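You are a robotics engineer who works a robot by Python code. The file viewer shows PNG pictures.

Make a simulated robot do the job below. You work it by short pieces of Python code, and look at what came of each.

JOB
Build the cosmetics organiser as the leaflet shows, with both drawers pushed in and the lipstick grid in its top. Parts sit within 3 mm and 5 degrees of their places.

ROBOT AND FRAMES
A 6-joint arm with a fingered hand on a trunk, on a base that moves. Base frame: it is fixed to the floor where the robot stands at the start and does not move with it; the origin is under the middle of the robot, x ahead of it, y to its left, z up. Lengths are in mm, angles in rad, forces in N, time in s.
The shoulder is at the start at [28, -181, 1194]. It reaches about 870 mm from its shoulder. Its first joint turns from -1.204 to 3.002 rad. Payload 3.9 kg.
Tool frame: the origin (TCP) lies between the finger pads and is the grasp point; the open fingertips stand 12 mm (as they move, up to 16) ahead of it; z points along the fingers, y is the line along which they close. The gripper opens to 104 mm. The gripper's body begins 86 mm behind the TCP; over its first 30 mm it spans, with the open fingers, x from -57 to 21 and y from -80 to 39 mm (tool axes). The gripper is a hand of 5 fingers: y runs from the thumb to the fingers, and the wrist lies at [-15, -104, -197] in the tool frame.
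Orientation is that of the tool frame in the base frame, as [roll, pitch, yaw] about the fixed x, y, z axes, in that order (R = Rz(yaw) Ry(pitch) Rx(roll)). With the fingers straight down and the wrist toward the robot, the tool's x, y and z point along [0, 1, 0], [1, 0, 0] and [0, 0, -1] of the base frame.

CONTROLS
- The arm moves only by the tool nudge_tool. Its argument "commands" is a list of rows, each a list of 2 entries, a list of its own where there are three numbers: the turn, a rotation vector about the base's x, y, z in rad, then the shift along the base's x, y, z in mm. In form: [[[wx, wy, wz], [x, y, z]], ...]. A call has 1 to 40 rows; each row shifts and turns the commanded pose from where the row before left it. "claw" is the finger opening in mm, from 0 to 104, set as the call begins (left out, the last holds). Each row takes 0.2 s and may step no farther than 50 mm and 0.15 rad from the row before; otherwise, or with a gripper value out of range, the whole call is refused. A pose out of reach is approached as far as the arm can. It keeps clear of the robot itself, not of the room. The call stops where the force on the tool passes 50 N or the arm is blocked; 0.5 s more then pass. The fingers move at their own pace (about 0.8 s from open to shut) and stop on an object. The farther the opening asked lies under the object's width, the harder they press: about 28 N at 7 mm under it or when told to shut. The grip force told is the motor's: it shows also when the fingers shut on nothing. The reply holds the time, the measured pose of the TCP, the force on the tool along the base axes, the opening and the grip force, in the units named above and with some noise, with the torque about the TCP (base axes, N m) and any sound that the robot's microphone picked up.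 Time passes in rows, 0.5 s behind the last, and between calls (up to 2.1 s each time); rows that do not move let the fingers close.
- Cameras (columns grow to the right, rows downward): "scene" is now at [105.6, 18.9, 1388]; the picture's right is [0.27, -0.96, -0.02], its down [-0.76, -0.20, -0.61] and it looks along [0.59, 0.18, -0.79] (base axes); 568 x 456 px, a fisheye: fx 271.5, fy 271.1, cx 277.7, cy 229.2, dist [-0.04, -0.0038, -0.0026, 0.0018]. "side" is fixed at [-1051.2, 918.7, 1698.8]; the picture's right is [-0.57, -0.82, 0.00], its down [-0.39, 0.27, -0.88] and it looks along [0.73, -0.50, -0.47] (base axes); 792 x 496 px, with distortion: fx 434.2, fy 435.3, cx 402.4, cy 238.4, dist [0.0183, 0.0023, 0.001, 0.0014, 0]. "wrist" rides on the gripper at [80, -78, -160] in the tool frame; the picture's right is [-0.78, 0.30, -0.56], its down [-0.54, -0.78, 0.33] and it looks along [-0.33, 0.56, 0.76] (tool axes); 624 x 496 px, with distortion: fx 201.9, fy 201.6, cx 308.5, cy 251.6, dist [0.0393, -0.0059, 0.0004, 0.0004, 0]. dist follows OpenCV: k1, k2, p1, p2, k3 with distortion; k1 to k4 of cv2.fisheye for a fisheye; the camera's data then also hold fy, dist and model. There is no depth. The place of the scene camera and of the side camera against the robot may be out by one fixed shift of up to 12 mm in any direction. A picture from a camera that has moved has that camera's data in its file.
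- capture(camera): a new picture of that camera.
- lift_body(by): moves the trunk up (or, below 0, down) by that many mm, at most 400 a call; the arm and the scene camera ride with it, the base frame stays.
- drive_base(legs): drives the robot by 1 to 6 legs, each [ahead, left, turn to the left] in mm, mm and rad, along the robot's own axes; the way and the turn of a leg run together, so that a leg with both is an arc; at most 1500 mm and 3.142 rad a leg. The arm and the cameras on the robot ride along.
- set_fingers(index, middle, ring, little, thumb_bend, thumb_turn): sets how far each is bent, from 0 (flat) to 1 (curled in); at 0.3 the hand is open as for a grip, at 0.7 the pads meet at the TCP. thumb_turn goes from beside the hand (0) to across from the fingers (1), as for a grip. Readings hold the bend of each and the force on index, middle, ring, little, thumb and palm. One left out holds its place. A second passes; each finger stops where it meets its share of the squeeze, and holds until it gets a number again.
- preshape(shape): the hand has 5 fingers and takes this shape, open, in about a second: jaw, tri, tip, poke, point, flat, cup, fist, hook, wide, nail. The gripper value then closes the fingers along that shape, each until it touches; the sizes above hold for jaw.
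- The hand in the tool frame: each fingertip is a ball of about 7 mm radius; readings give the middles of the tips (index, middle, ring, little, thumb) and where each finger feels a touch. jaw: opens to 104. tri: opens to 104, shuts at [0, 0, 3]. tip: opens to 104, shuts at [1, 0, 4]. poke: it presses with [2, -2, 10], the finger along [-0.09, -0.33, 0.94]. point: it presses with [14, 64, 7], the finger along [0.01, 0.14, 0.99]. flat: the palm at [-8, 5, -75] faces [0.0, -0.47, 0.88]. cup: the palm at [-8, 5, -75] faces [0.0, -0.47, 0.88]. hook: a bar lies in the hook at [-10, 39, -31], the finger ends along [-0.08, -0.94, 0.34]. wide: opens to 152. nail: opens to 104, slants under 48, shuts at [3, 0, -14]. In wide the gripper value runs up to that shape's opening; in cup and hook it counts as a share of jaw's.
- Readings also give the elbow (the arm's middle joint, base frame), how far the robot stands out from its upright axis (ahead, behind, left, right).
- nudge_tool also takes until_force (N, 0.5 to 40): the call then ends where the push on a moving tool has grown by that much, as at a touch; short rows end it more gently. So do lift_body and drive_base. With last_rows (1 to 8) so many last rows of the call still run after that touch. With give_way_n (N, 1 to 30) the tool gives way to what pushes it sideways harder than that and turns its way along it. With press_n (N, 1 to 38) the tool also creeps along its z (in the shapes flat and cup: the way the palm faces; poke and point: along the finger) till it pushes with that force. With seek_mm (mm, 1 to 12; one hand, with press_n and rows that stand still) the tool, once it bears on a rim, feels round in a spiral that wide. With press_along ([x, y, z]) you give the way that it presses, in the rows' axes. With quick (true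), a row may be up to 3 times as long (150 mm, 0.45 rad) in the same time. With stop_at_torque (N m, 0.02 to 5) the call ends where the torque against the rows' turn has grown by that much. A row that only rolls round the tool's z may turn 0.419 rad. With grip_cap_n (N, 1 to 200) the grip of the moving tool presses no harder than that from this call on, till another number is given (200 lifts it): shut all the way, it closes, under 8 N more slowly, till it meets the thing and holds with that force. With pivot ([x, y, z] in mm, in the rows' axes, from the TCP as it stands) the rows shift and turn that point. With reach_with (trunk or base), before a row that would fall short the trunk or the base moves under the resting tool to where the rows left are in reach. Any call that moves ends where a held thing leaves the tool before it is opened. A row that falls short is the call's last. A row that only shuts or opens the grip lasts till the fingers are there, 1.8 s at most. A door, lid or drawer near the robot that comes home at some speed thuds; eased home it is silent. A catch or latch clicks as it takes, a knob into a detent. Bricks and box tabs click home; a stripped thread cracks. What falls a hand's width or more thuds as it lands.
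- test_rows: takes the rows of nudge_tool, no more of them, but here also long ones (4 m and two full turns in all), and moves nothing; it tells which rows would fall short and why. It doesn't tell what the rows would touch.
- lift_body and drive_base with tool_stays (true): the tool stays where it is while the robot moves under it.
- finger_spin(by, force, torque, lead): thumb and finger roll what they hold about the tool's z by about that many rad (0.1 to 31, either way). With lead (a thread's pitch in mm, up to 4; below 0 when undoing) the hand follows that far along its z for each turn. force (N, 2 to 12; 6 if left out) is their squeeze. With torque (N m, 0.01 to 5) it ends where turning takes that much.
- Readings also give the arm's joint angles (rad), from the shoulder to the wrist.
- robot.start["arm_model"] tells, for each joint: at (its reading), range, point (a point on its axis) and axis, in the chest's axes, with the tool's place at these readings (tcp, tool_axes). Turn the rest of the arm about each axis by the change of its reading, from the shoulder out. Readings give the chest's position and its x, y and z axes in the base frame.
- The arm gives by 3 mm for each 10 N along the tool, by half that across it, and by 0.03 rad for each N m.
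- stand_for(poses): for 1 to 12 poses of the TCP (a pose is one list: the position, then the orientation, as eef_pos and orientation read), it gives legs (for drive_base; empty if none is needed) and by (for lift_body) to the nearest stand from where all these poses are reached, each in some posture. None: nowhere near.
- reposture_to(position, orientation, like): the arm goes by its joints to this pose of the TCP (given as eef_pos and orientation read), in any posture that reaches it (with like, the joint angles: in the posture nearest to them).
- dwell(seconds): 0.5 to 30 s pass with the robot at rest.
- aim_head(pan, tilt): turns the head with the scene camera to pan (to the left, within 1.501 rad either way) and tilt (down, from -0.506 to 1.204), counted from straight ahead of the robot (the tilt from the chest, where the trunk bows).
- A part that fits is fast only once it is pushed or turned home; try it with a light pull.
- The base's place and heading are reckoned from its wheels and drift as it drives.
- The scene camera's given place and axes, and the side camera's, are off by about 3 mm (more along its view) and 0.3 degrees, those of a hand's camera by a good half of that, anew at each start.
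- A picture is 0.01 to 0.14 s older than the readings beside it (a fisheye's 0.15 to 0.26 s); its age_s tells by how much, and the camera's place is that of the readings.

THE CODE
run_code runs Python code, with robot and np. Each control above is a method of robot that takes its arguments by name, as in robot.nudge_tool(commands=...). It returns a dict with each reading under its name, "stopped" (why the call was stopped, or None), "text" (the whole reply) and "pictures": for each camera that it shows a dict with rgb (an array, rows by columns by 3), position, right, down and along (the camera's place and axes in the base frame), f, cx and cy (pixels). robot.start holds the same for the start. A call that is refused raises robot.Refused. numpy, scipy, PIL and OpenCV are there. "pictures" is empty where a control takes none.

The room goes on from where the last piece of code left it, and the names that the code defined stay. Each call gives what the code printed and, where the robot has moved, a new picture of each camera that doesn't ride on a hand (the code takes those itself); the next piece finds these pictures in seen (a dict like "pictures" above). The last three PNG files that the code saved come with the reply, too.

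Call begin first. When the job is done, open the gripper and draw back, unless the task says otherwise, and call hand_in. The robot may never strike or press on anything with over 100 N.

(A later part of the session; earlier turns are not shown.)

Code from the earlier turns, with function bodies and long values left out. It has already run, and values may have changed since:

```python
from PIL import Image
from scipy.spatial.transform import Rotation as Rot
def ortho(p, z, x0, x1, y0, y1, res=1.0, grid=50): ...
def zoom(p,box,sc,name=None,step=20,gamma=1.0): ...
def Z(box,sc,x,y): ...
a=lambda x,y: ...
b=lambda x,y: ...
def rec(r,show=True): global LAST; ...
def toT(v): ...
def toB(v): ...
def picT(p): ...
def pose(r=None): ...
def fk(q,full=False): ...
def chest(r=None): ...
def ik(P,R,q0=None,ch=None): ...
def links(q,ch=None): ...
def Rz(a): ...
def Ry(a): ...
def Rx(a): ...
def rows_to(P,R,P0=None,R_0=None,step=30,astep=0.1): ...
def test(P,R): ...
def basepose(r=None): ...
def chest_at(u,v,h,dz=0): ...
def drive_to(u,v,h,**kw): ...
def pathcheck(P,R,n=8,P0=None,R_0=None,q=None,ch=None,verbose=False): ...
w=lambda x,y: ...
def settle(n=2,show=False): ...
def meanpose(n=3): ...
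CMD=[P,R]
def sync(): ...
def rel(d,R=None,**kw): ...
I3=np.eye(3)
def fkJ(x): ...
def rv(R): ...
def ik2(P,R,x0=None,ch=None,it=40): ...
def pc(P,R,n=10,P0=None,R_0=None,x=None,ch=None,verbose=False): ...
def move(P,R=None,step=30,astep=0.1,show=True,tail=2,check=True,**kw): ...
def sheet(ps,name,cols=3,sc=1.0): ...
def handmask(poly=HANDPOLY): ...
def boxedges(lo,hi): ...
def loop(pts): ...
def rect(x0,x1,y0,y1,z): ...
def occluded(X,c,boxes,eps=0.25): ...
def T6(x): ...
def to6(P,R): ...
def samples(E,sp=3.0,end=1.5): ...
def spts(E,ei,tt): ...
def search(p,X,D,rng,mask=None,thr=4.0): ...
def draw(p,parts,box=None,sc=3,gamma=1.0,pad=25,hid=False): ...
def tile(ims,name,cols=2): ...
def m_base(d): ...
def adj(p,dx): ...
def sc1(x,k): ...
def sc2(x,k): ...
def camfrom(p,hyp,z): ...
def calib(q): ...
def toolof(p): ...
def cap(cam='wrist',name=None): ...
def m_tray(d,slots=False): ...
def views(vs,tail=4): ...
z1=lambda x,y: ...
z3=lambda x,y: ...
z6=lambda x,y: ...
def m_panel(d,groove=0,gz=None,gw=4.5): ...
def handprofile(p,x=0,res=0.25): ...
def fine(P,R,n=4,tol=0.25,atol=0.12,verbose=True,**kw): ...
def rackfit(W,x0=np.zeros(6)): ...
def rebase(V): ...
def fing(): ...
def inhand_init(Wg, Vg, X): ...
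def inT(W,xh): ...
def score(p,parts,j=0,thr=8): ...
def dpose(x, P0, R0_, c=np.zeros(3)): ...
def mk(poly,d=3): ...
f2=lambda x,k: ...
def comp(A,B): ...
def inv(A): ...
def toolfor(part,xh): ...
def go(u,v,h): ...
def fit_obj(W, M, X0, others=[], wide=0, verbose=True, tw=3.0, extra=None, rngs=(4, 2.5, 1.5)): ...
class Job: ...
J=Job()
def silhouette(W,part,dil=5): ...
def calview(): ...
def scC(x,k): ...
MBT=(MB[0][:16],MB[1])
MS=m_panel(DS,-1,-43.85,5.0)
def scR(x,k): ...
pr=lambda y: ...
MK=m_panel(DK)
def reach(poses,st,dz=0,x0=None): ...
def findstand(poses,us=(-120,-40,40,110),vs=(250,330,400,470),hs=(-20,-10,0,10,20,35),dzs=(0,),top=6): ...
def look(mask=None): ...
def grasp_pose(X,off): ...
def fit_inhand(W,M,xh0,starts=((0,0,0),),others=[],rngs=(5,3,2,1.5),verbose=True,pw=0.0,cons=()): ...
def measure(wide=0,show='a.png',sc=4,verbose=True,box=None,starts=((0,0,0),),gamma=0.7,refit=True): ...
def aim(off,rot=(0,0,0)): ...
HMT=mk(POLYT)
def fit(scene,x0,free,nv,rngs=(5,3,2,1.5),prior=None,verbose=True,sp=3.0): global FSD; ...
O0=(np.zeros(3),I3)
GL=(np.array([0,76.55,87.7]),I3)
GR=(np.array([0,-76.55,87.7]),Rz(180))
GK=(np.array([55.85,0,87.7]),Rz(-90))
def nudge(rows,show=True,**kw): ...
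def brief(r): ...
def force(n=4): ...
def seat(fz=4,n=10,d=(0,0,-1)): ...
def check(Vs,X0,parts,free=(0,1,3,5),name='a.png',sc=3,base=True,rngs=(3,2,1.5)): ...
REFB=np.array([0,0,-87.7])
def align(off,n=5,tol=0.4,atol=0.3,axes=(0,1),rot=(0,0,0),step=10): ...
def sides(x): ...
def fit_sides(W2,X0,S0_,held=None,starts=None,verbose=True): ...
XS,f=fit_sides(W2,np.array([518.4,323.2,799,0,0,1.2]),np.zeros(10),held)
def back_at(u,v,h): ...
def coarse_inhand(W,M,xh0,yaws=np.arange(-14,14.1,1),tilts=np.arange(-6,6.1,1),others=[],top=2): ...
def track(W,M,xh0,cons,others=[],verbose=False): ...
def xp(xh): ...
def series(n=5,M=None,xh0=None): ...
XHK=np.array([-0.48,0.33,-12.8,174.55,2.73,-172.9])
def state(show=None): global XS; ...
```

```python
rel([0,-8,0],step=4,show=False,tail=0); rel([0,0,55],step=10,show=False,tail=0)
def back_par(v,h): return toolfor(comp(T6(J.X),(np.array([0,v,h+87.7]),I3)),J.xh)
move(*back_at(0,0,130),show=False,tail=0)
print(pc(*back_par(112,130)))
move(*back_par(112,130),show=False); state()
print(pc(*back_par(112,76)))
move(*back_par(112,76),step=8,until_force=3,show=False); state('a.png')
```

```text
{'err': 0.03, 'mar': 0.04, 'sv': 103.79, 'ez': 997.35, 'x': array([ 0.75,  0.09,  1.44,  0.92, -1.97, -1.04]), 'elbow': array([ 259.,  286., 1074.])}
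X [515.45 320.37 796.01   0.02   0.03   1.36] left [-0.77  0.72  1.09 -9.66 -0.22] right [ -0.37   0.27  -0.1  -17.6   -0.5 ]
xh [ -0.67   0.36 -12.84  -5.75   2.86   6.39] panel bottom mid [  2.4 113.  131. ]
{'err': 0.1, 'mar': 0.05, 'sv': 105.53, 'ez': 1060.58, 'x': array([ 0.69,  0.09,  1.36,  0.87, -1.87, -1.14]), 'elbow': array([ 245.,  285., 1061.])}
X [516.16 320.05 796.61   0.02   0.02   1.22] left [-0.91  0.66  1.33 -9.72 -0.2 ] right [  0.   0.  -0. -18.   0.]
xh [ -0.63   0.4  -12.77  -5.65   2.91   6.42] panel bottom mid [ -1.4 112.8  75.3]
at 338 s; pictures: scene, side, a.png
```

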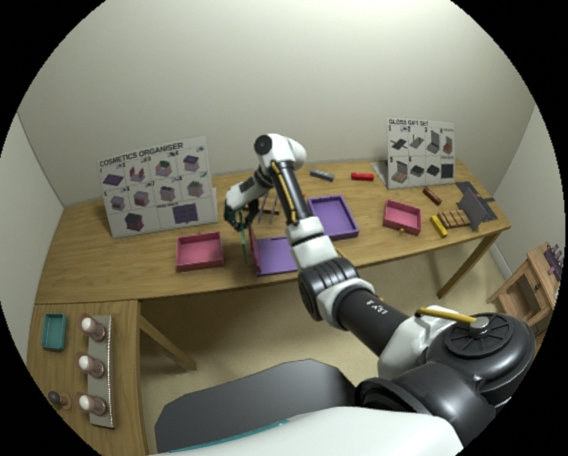

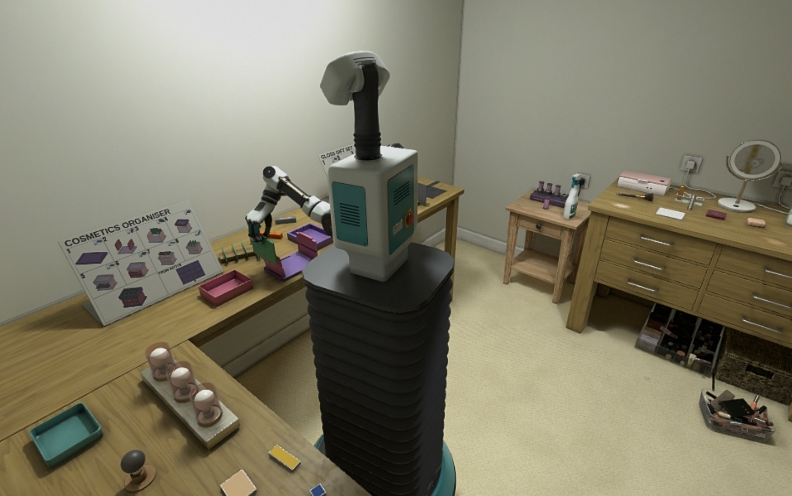

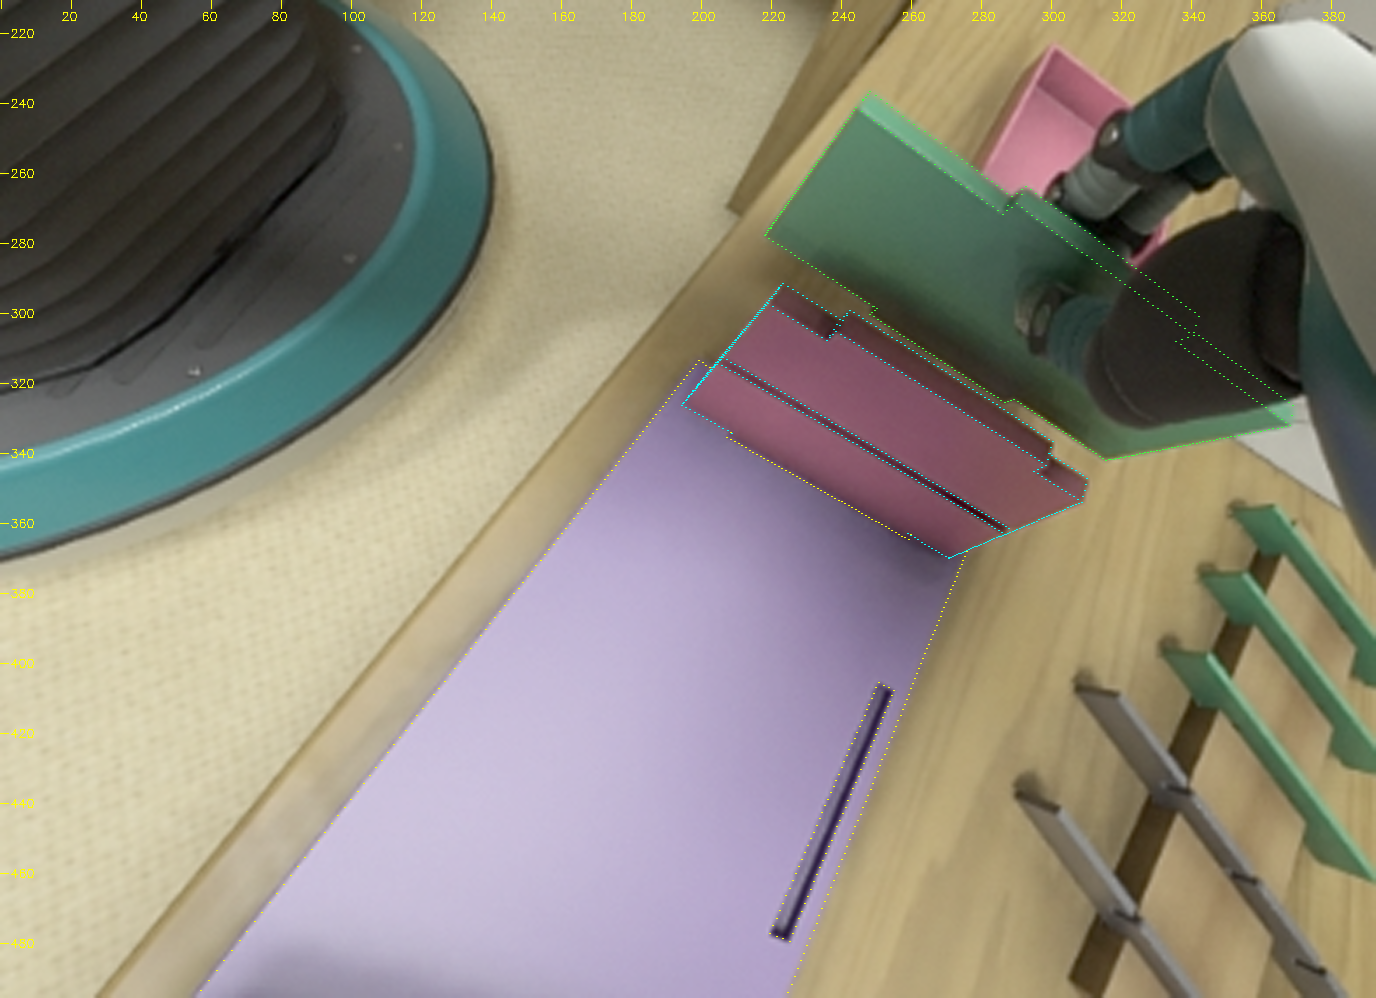

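```python
rel([0,-10,0],step=2,show=False,tail=0)
rel([0,-13.5,0],step=0.4,show=False,tail=4); state('a.png')
```

```text
X [516.81 319.79 796.8    0.01  -0.     1.45] left [-0.9   1.25  0.87 -0.97 -0.37] right [ -1.03  -0.98   0.11 -16.37  -0.63]
xh [ -0.63   0.42 -12.8   -5.64   2.97   6.34] panel bottom mid [-2.1 89.6 75.2]
at 348 s; pictures: scene, side, a.png
```

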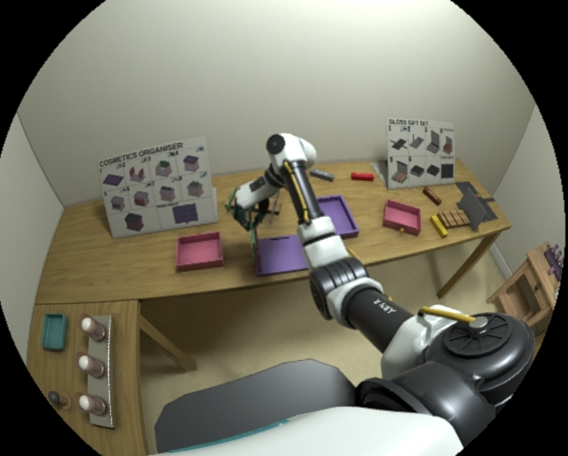

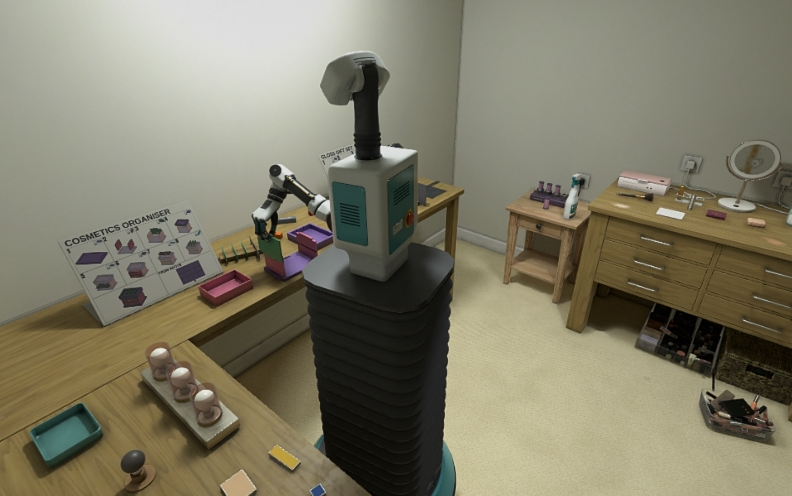

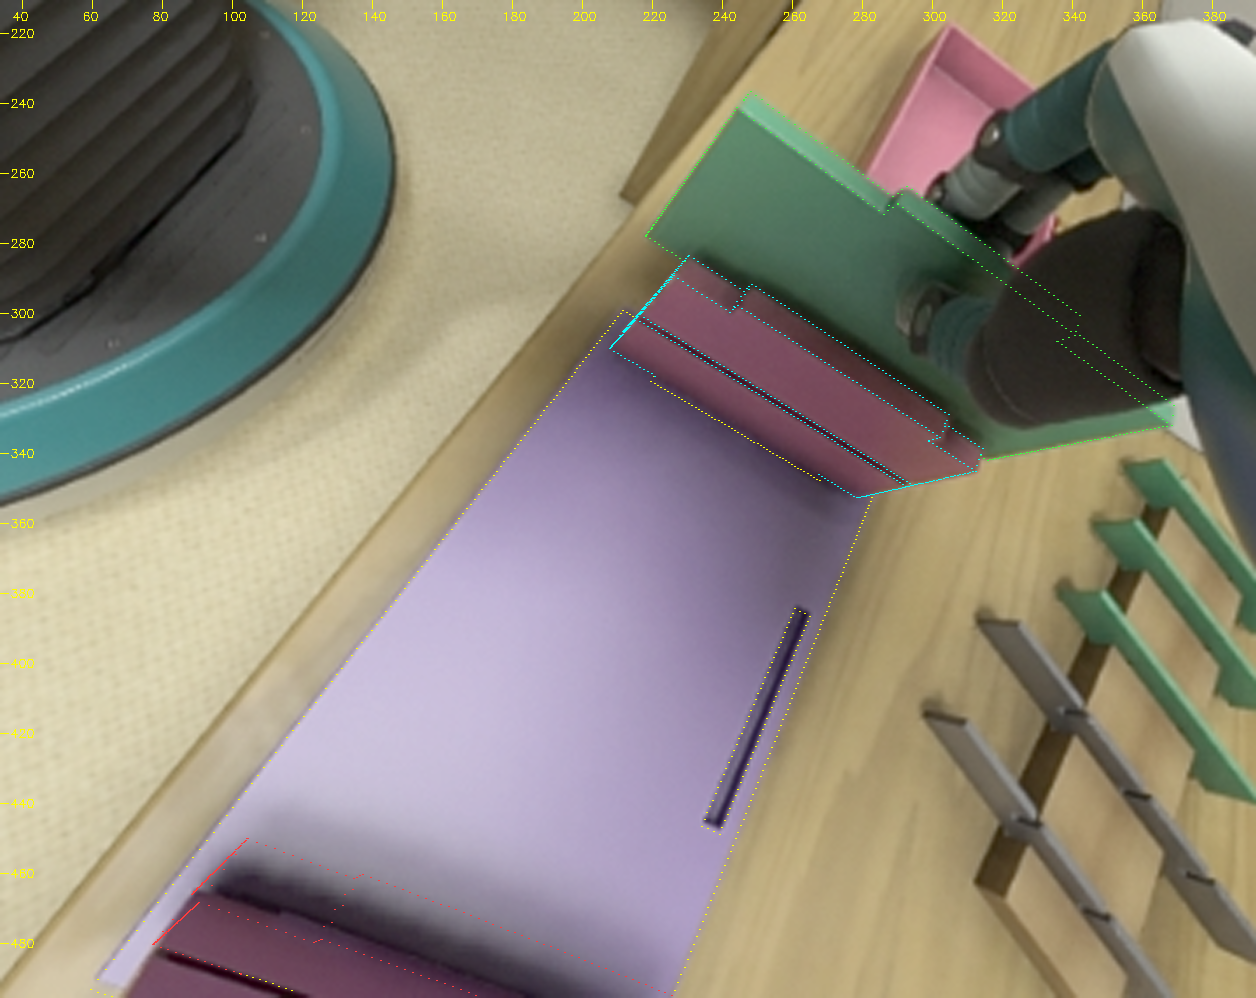

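```python
rel([0,6,0],step=3,show=False,tail=0); rel([0,0,55],step=10,show=False,tail=0)
move(*back_at(55.85,0,125),show=False); state('a.png')
```

```text
X [516.53 322.12 796.38   0.01   0.     1.42] left [-0.97 -1.74  0.12 -6.62 -0.14] right [-0.77  0.26  0.55  0.27 -0.07]
xh [ -0.98   0.48 -12.88  -5.82   2.72   5.97] panel bottom mid [ 56.   -2.9 125.5]
at 354 s; pictures: scene, side, a.png
```

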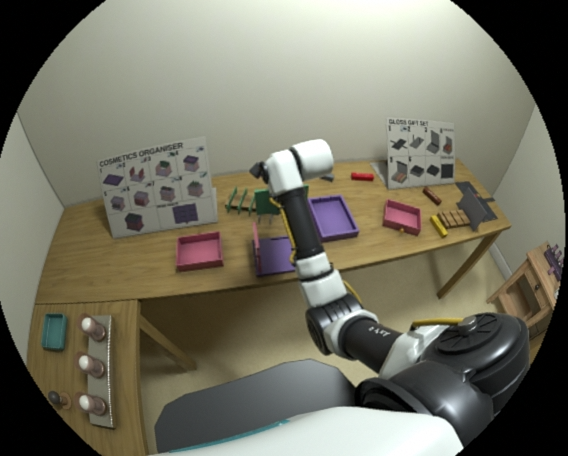

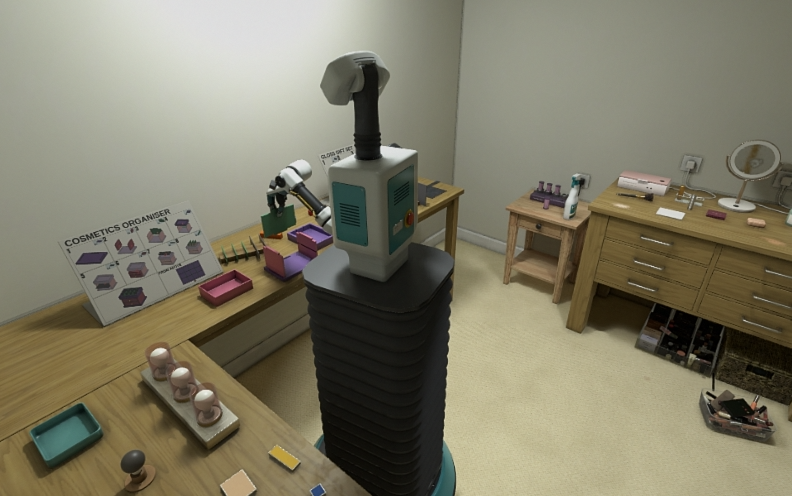

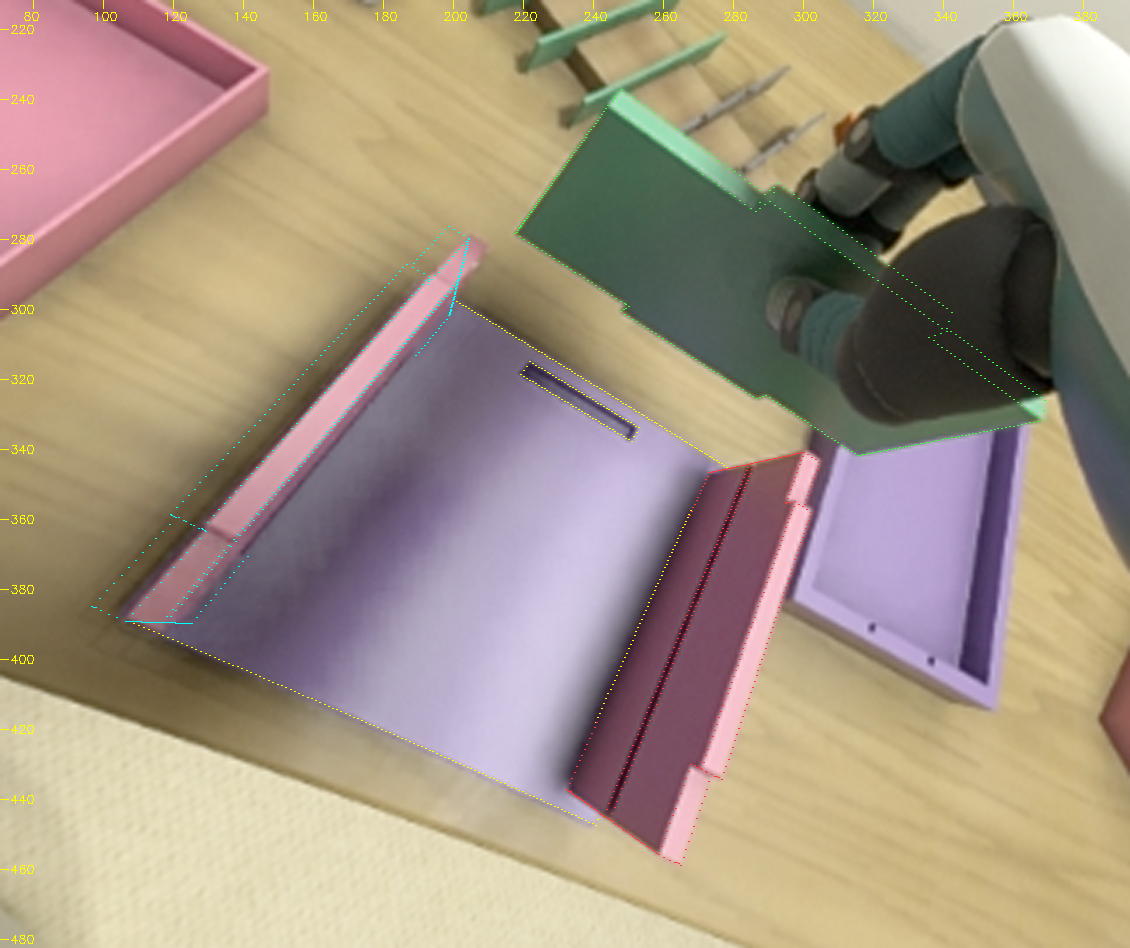

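```python
W=look(HMT); held=(*MK,*inT(W,J.xh)); W2=dict(W); W2['mask']=HMT|silhouette(W,held,7)
x=check([W2],J.X,[(MS,GL,REFB),(MS,GR,REFB)],free=(0,1,3,5),name=None)
def measure(wide=0,show='a.png',sc=4,verbose=True,box=None,starts=((0,0,0),),gamma=0.7,refit=True):
    W=look(J.mask); J.W=W
    oth=[(*m,*comp(T6(J.X),o)) for m,o in J.fixed]
    if refit:
        W1=dict(W); m=J.mask.copy()
        for i in J.hide: m=m|silhouette(W,oth[i],5)
        W1['mask']=m
        J.xh=fit_inhand(W1,J.M,J.xh0,starts=starts,others=oth,rngs=J.rngs,cons=J.cons,pw=J.pw,verbose=verbose); J.sc=score(W1,[(*J.M,*inT(W,J.xh))]+oth)
    held=(*J.M,*inT(W,J.xh)); W2=dict(W); W2['mask']=J.mask|silhouette(W,held,7)
    J.X=fit_obj(W2,J.fixed,J.X,others=[held],wide=wide,verbose=verbose,tw=8)
    J.rel=comp(inv(comp(T6(J.X),J.goal)),inT(W,J.xh))
    e=J.rel[0]+J.rel[1]@J.ref-J.ref; eg=J.goal[1]@e
    print('xh',xp(J.xh),'sc',round(J.sc),'X',J.X[[0,1,2,5]],'REL',eg,'rot',J.goal[1]@np.degrees(rv(J.rel[1])))
    if show: Image.fromarray(draw(W,[held]+[(*m,*comp(T6(J.X),o)) for m,o in J.fixed],box=box,sc=sc,gamma=gamma)).save(show)
    return eg
def align(off,n=5,tol=0.4,atol=0.3,axes=(0,1),rot=(0,0,0),step=10,guard=None,uf=4):
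    off=np.array(off,float)
    for i in range(n):
        P,R=aim(off,rot); d=P-CMD[0]; w_=rv(R@CMD[1].T)
        if np.linalg.norm(d)<2.0 and np.degrees(np.linalg.norm(w_))<1:
            P=CMD[0]+0.6*d; R=Rot.from_rotvec(0.6*w_).as_matrix()@CMD[1]
        r=move(P,R,step=step,show=False,tail=2,until_force=uf)
        e=measure(show=None,verbose=False)-off; a=J.goal[1]@np.degrees(rv(J.rel[1]))-rot
        if r['stopped']: print('STOP',r['stopped'][:60]); return False
        if guard and (np.abs(e[list(axes)]).max()>guard or np.abs(a).max()>1.5): print('GUARD'); return False
        if np.abs(e[list(axes)]).max()<tol and np.abs(a).max()<atol: return True
    return None
J.xh0=J.xh.copy(); J.hide=[]; J.rngs=(3,2,1.5); J.pw=np.array([0.3,0.05,0.3,0.05,0.3,0.05]); J.fixed=[(MBT,O0),(MS,GL),(MS,GR)]; J.goal=GK
measure(show=None,verbose=False)
align([0,0,105],n=1); align([0,0,93],n=3)
J.xh0=J.xh.copy(); J.pw=np.array([1,0.1,1,0.1,2,0.1]); J.hide=[1]
r=rel([0,0,-20],step=2,until_force=2.5)
measure(sc=4.5,verbose=False)
```

```text
n 665 med 0.13 per [(226, 0.14), (201, 0.13), (238, 0.12)]
X [516.82 321.38 796.29  -0.     0.02   1.38]
[[ 0.28  0.35  0.   -0.95  0.   -0.02]
 [-0.84  0.94  0.    0.43  0.   -0.01]]
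xh [ -0.98   0.49 -12.86  -5.83   2.73   5.97] sc 141 X [516.08 322.55 798.21   1.14] REL [  0.51  -3.43 123.72] rot [-0.04  0.    0.62]
xh [ -0.91   0.54 -12.75  -5.81   2.75   6.01] sc 140 X [515.48 323.41 798.8    1.14] REL [  0.41  -0.62 104.34] rot [-0.09  0.08  0.15]
xh [ -0.89   0.58 -12.74  -5.78   2.8    6.  ] sc 146 X [515.19 323.6  798.39   1.17] REL [ 0.11 -0.33 93.44] rot [-0.09  0.09  0.16]
t 358.5 P [574.7 325.6 946.5] rpy [ 2.2 -6.   6.9] F [-0.7 -0.6 -0.1] M [-0.1  -0.02  0.02] gap 2.9 gf 12.9 stop 
xh [ -0.65   0.19 -13.03  -5.5    2.94   4.9 ] sc 28 X [516.56 324.07 796.81   1.22] REL [-0.91 -1.07 75.21] rot [-0.1  -0.29  0.75]
at 359 s; pictures: scene, side, a.png
```

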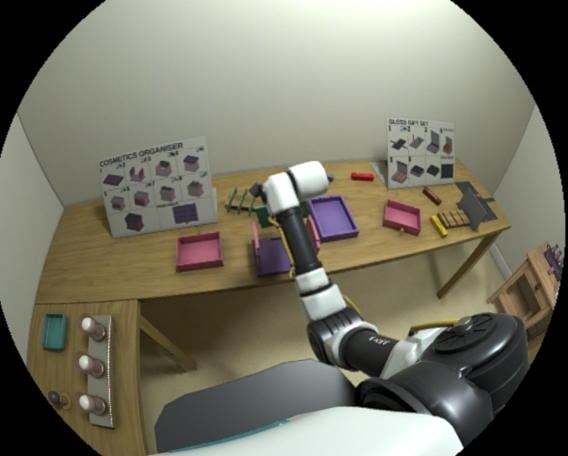

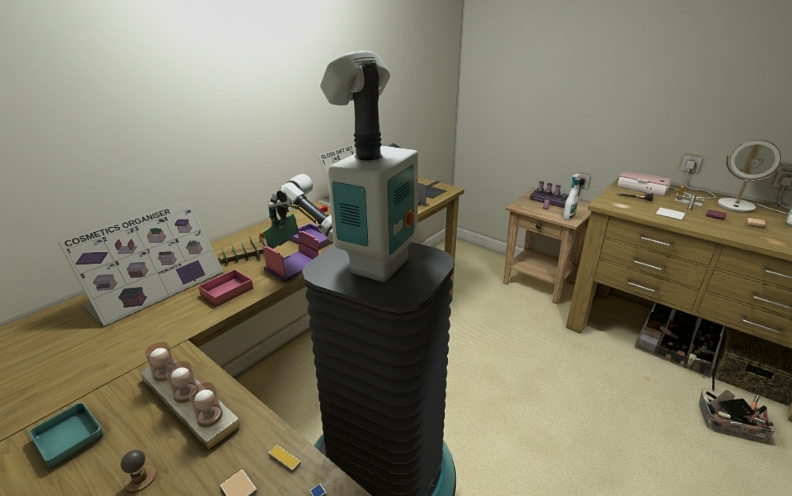

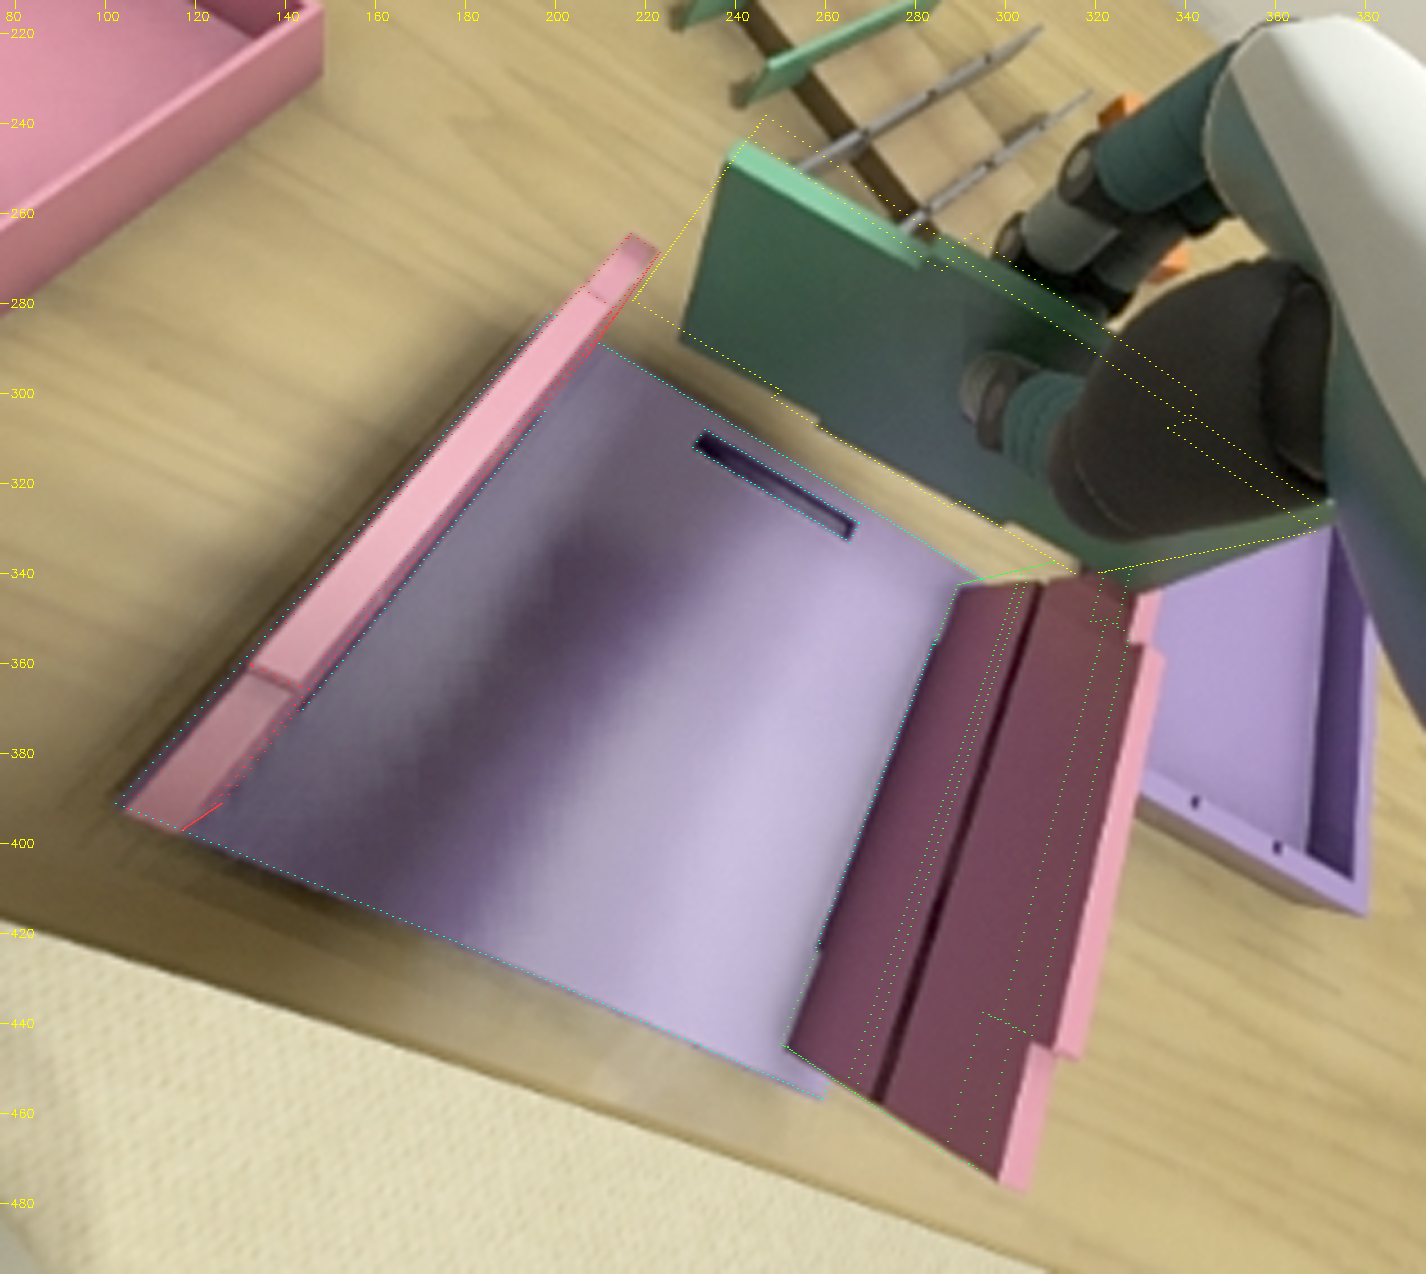

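```python
XOK=J.X.copy()
rel([0,0,25],step=3,until_force=3,show=False); rel([0,0,35],step=10,show=False)
W=look(HMT)
xh_=fit_inhand(W,MK,XHK,starts=[(0,a_,b_) for a_ in (-12,-8,8,12) for b_ in (-4,0)],cons=J.cons,rngs=(6,4,2,1.5)); print(xp(xh_))
Image.fromarray(draw(W,[(*MK,*inT(W,xh_))],sc=5,gamma=.7)).save('a.png')
```

```text
n 155 med 0.05 per [(155, 0.05)]
score 137 change [-0.58  0.22  0.21  0.94 -1.64 -2.29] sd [0.14 0.21 0.49 0.12 0.19 0.14] cons err [0.86 0.47]
[ -0.68   0.77 -12.59  -6.22   4.46   4.76]
at 362 s; pictures: scene, side, a.png
```

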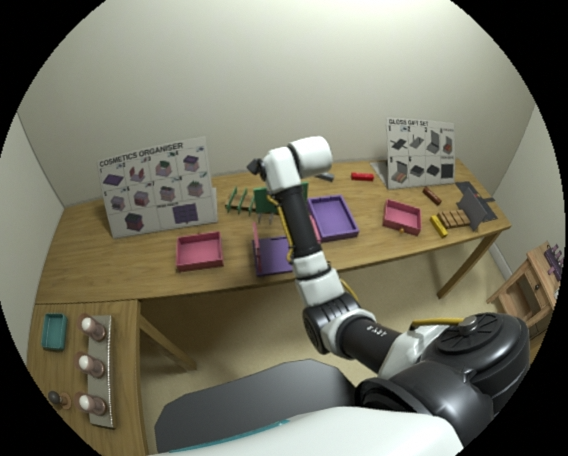

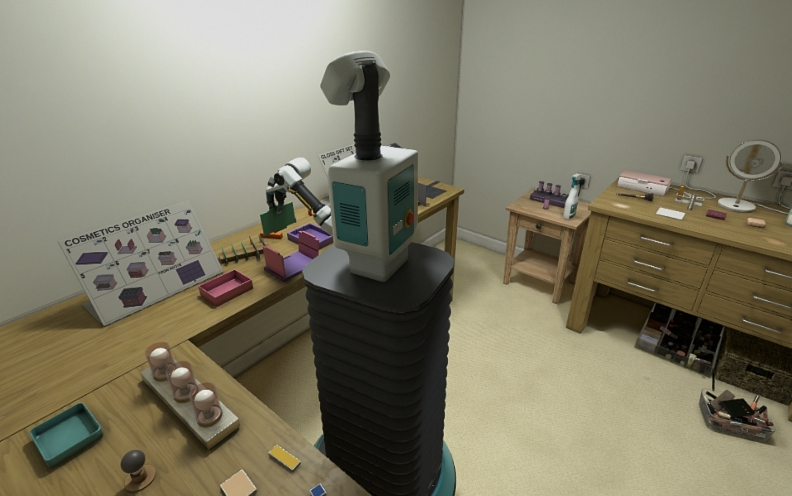

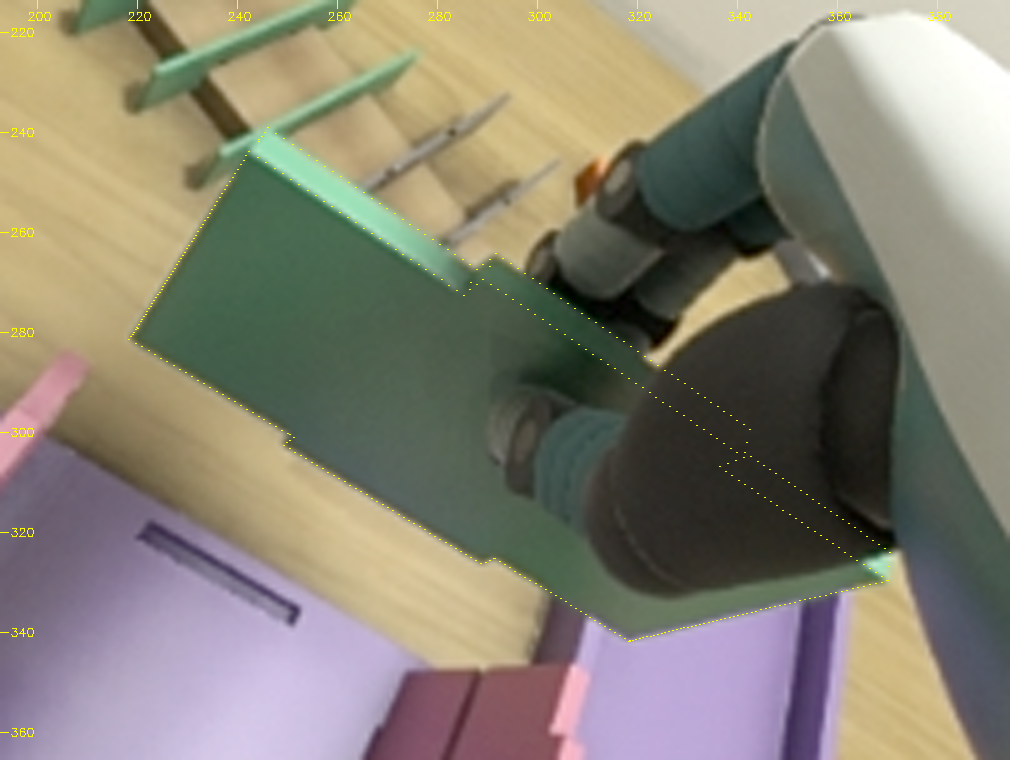

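```python
XHK=xh_.copy(); J.xh=xh_.copy(); J.X=np.array([515.5,323.5,798,0,0,1.17])
move(*back_at(0,-182,128),show=False,tail=0); move(*back_at(0,-180,76),step=8,until_force=3,show=False); state()
P,R=back_at(0,-170,76); move(P,R,step=2,show=False,tail=0)
P,R=back_at(0,-157.8,76); move(P,R,step=0.4,show=False,tail=4); state('a.png')
```

```text
X [515.   322.36 795.33  -0.02   0.03   1.2 ] left [ 0.2   0.19  0.8  -0.02 -0.18] right [ 0.1  -0.36  0.14  9.5   0.04]
xh [ -0.95   0.85 -12.45  -6.3    4.48   4.63] panel bottom mid [   0.  -179.2   78.5]
X [514.88 322.17 795.84   0.     0.02   1.1 ] left [-0.18  0.45  0.8   0.09 -0.08] right [ 0.12 -0.4  -0.21  0.03 -0.03]
xh [ -0.91   0.92 -12.29  -6.42   4.54   4.7 ] panel bottom mid [   0.6 -157.7   75.4]
at 376 s; pictures: scene, side, a.png
```

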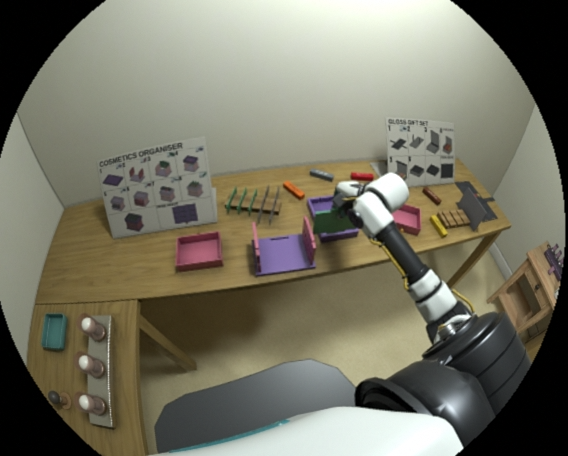

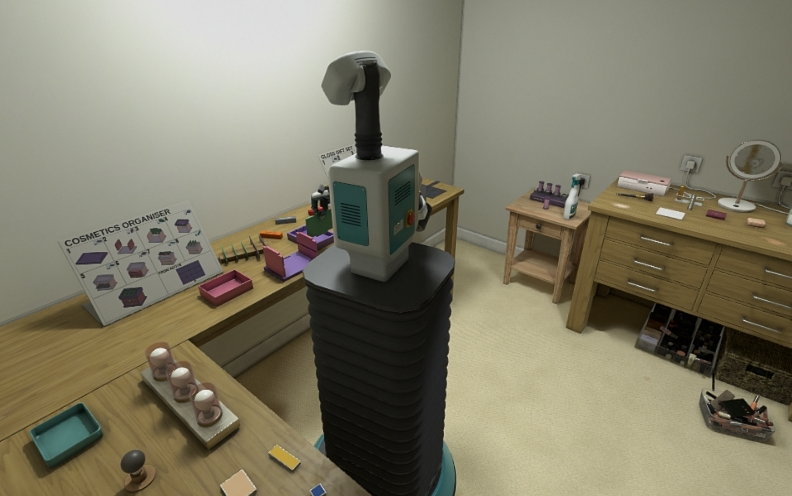

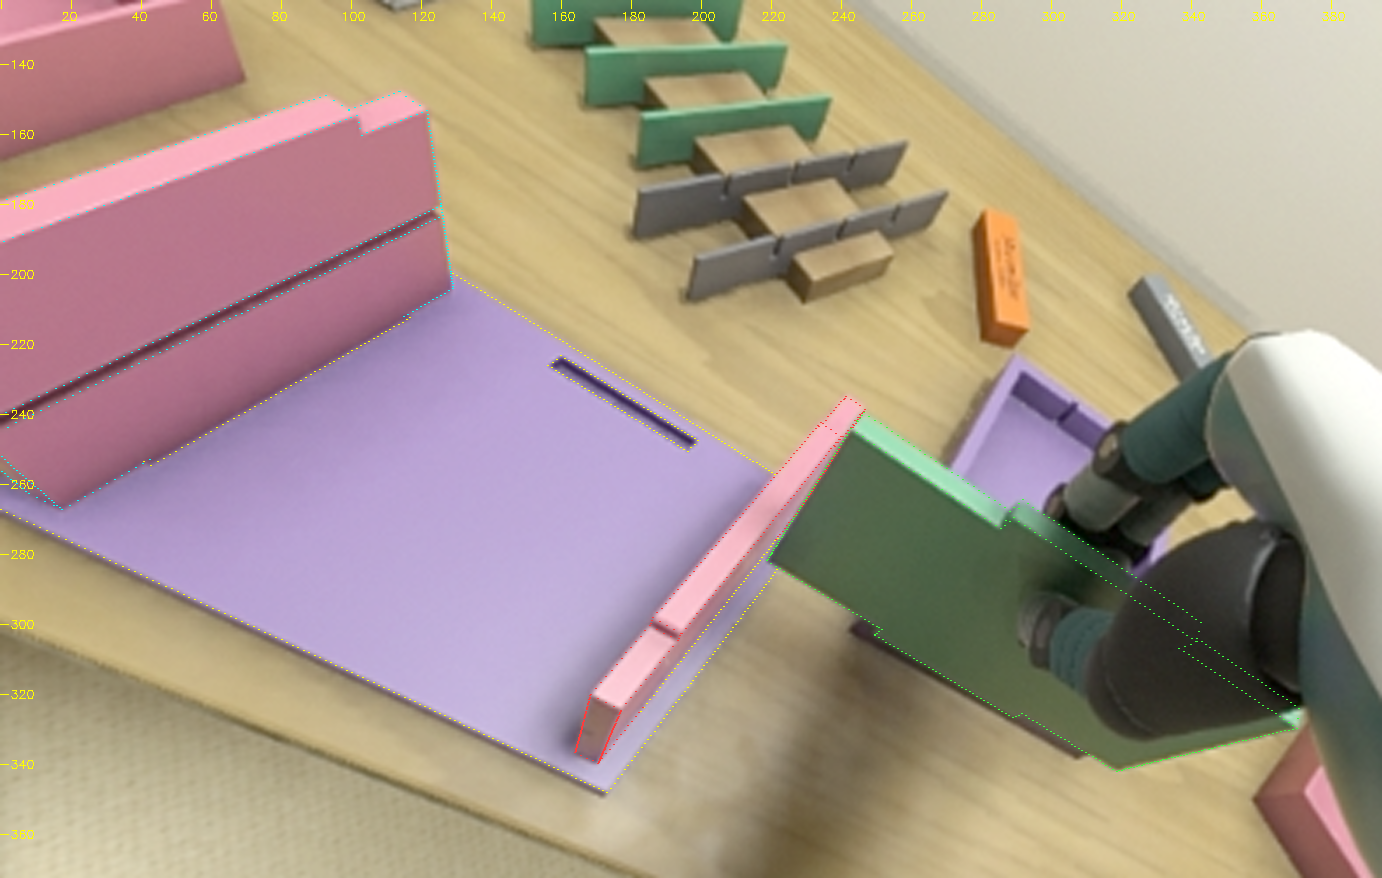

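```python
rel([0,-8,0],step=4,show=False,tail=0); rel([0,0,55],step=10,show=False,tail=0)
J.xh0=J.xh.copy(); J.hide=[]; J.pw=np.array([0.3,0.05,0.3,0.05,0.3,0.05])
move(*aim([-30,0,125],(0,0,18)),show=False); measure(show=None,verbose=False)
align([-30,0,103],rot=(0,0,18),n=2,tol=0.8)
align([-30,0,68],rot=(0,0,18),n=1,step=4,uf=2)
measure(sc=4,verbose=False)
```

```text
xh [ -1.07   0.71 -12.67  -6.27   4.46   4.55] sc 140 X [513.6  322.7  798.58   1.15] REL [-28.6   -0.72 122.6 ] rot [ 0.19 -0.23 18.1 ]
xh [ -1.07   0.77 -12.52  -6.25   4.52   4.57] sc 136 X [513.75 322.14 798.51   1.21] REL [-29.98   0.9  102.92] rot [ 0.22 -0.12 18.05]
xh [ -1.09   0.68 -12.65  -6.23   4.44   4.55] sc 134 X [513.95 322.1  798.49   1.31] REL [-30.09  -0.3  103.11] rot [-0.29 -0.   18.09]
xh [ -1.02   0.72 -12.6   -6.25   4.49   4.53] sc 131 X [514.71 322.   796.97   1.13] REL [-30.74  -0.01  69.49] rot [-0.25  0.05 18.14]
xh [ -1.04   0.72 -12.63  -6.27   4.47   4.51] sc 132 X [514.71 321.99 796.98   1.13] REL [-30.76  -0.01  69.5 ] rot [-0.23  0.07 18.15]
at 385 s; pictures: scene, side, a.png
```

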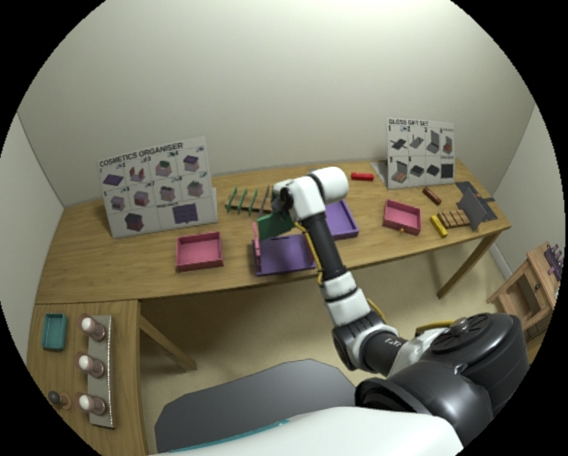

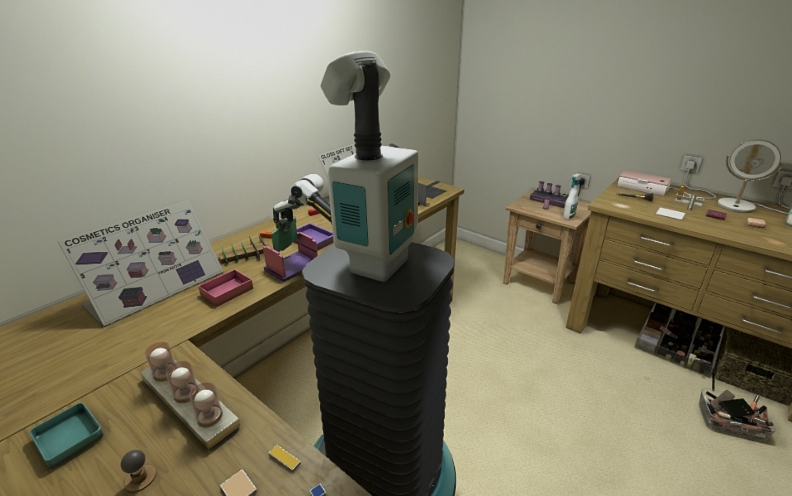

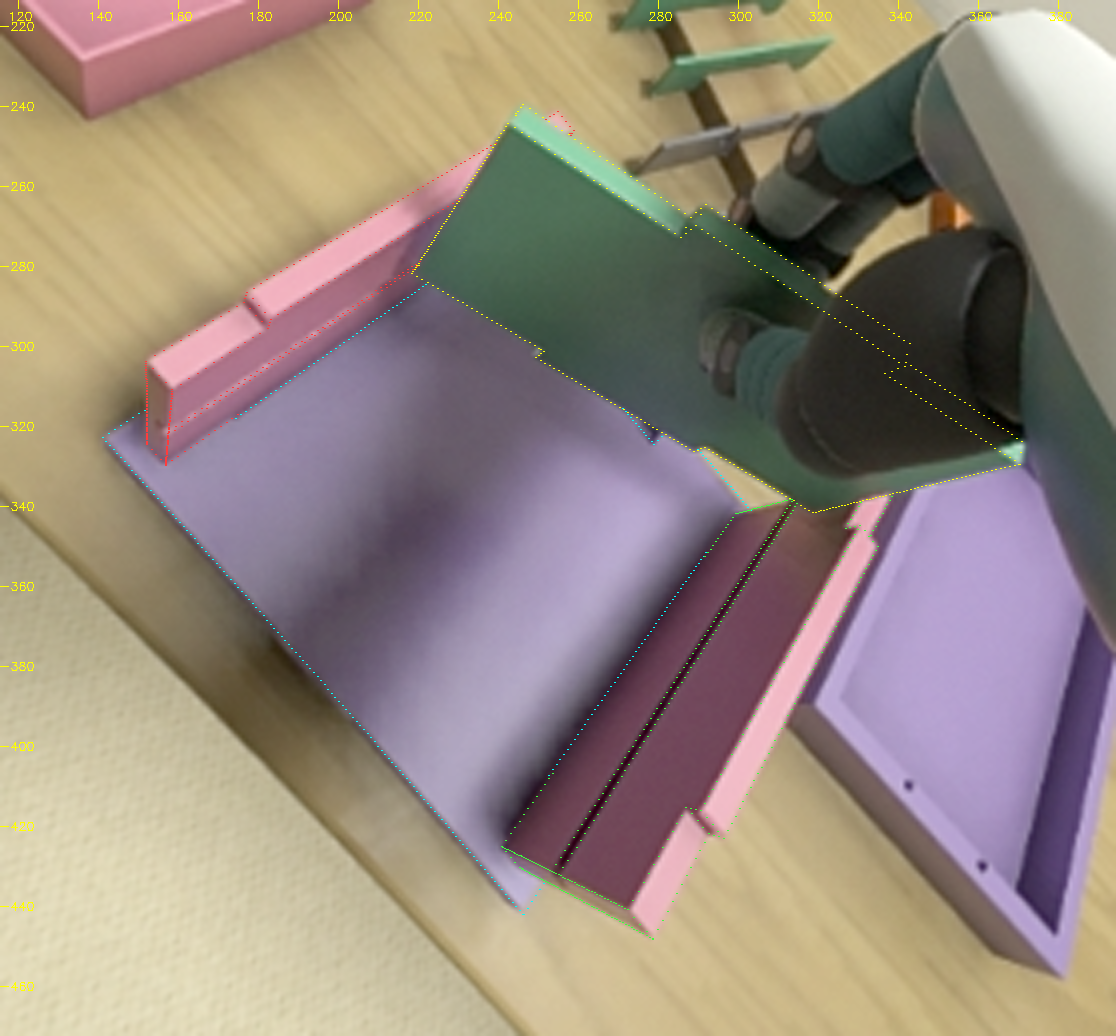

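```python
J.xh0=J.xh.copy(); J.pw=np.array([1,0.1,1,0.1,0.3,0.1])
align([-30,0,30],rot=(0,0,18),n=2,step=4,uf=2,guard=2)
move(*aim([-15,0,30],(0,0,8)),step=2,astep=0.02,show=False); measure(show=None,verbose=False)
J.hide=[1]
move(*aim([-3,0,28],(0,0,0)),step=1.5,astep=0.015,show=False); measure(sc=4.5,verbose=False)
```

```text
xh [ -0.92   0.7  -12.64  -6.29   4.55   4.55] sc 116 X [514.91 321.94 795.94   1.23] REL [-30.47  -0.04  31.07] rot [-0.06  0.11 17.82]
xh [ -0.96   0.67 -12.65  -6.28   4.47   4.52] sc 112 X [514.18 322.71 796.3    1.16] REL [-29.47  -0.73  30.06] rot [ 0.02  0.06 17.86]
xh [ -0.9    0.73 -12.66  -6.33   4.59   4.54] sc 116 X [515.65 322.47 797.11   1.17] REL [-16.36   0.72  29.25] rot [ 0.28 -0.16  7.72]
xh [ -1.1    0.77 -12.6   -6.36   4.51   4.49] sc 103 X [515.75 321.96 795.55   1.13] REL [-2.88  0.19 29.59] rot [-0.02 -0.23  0.27]
at 393 s; pictures: scene, side, a.png
```

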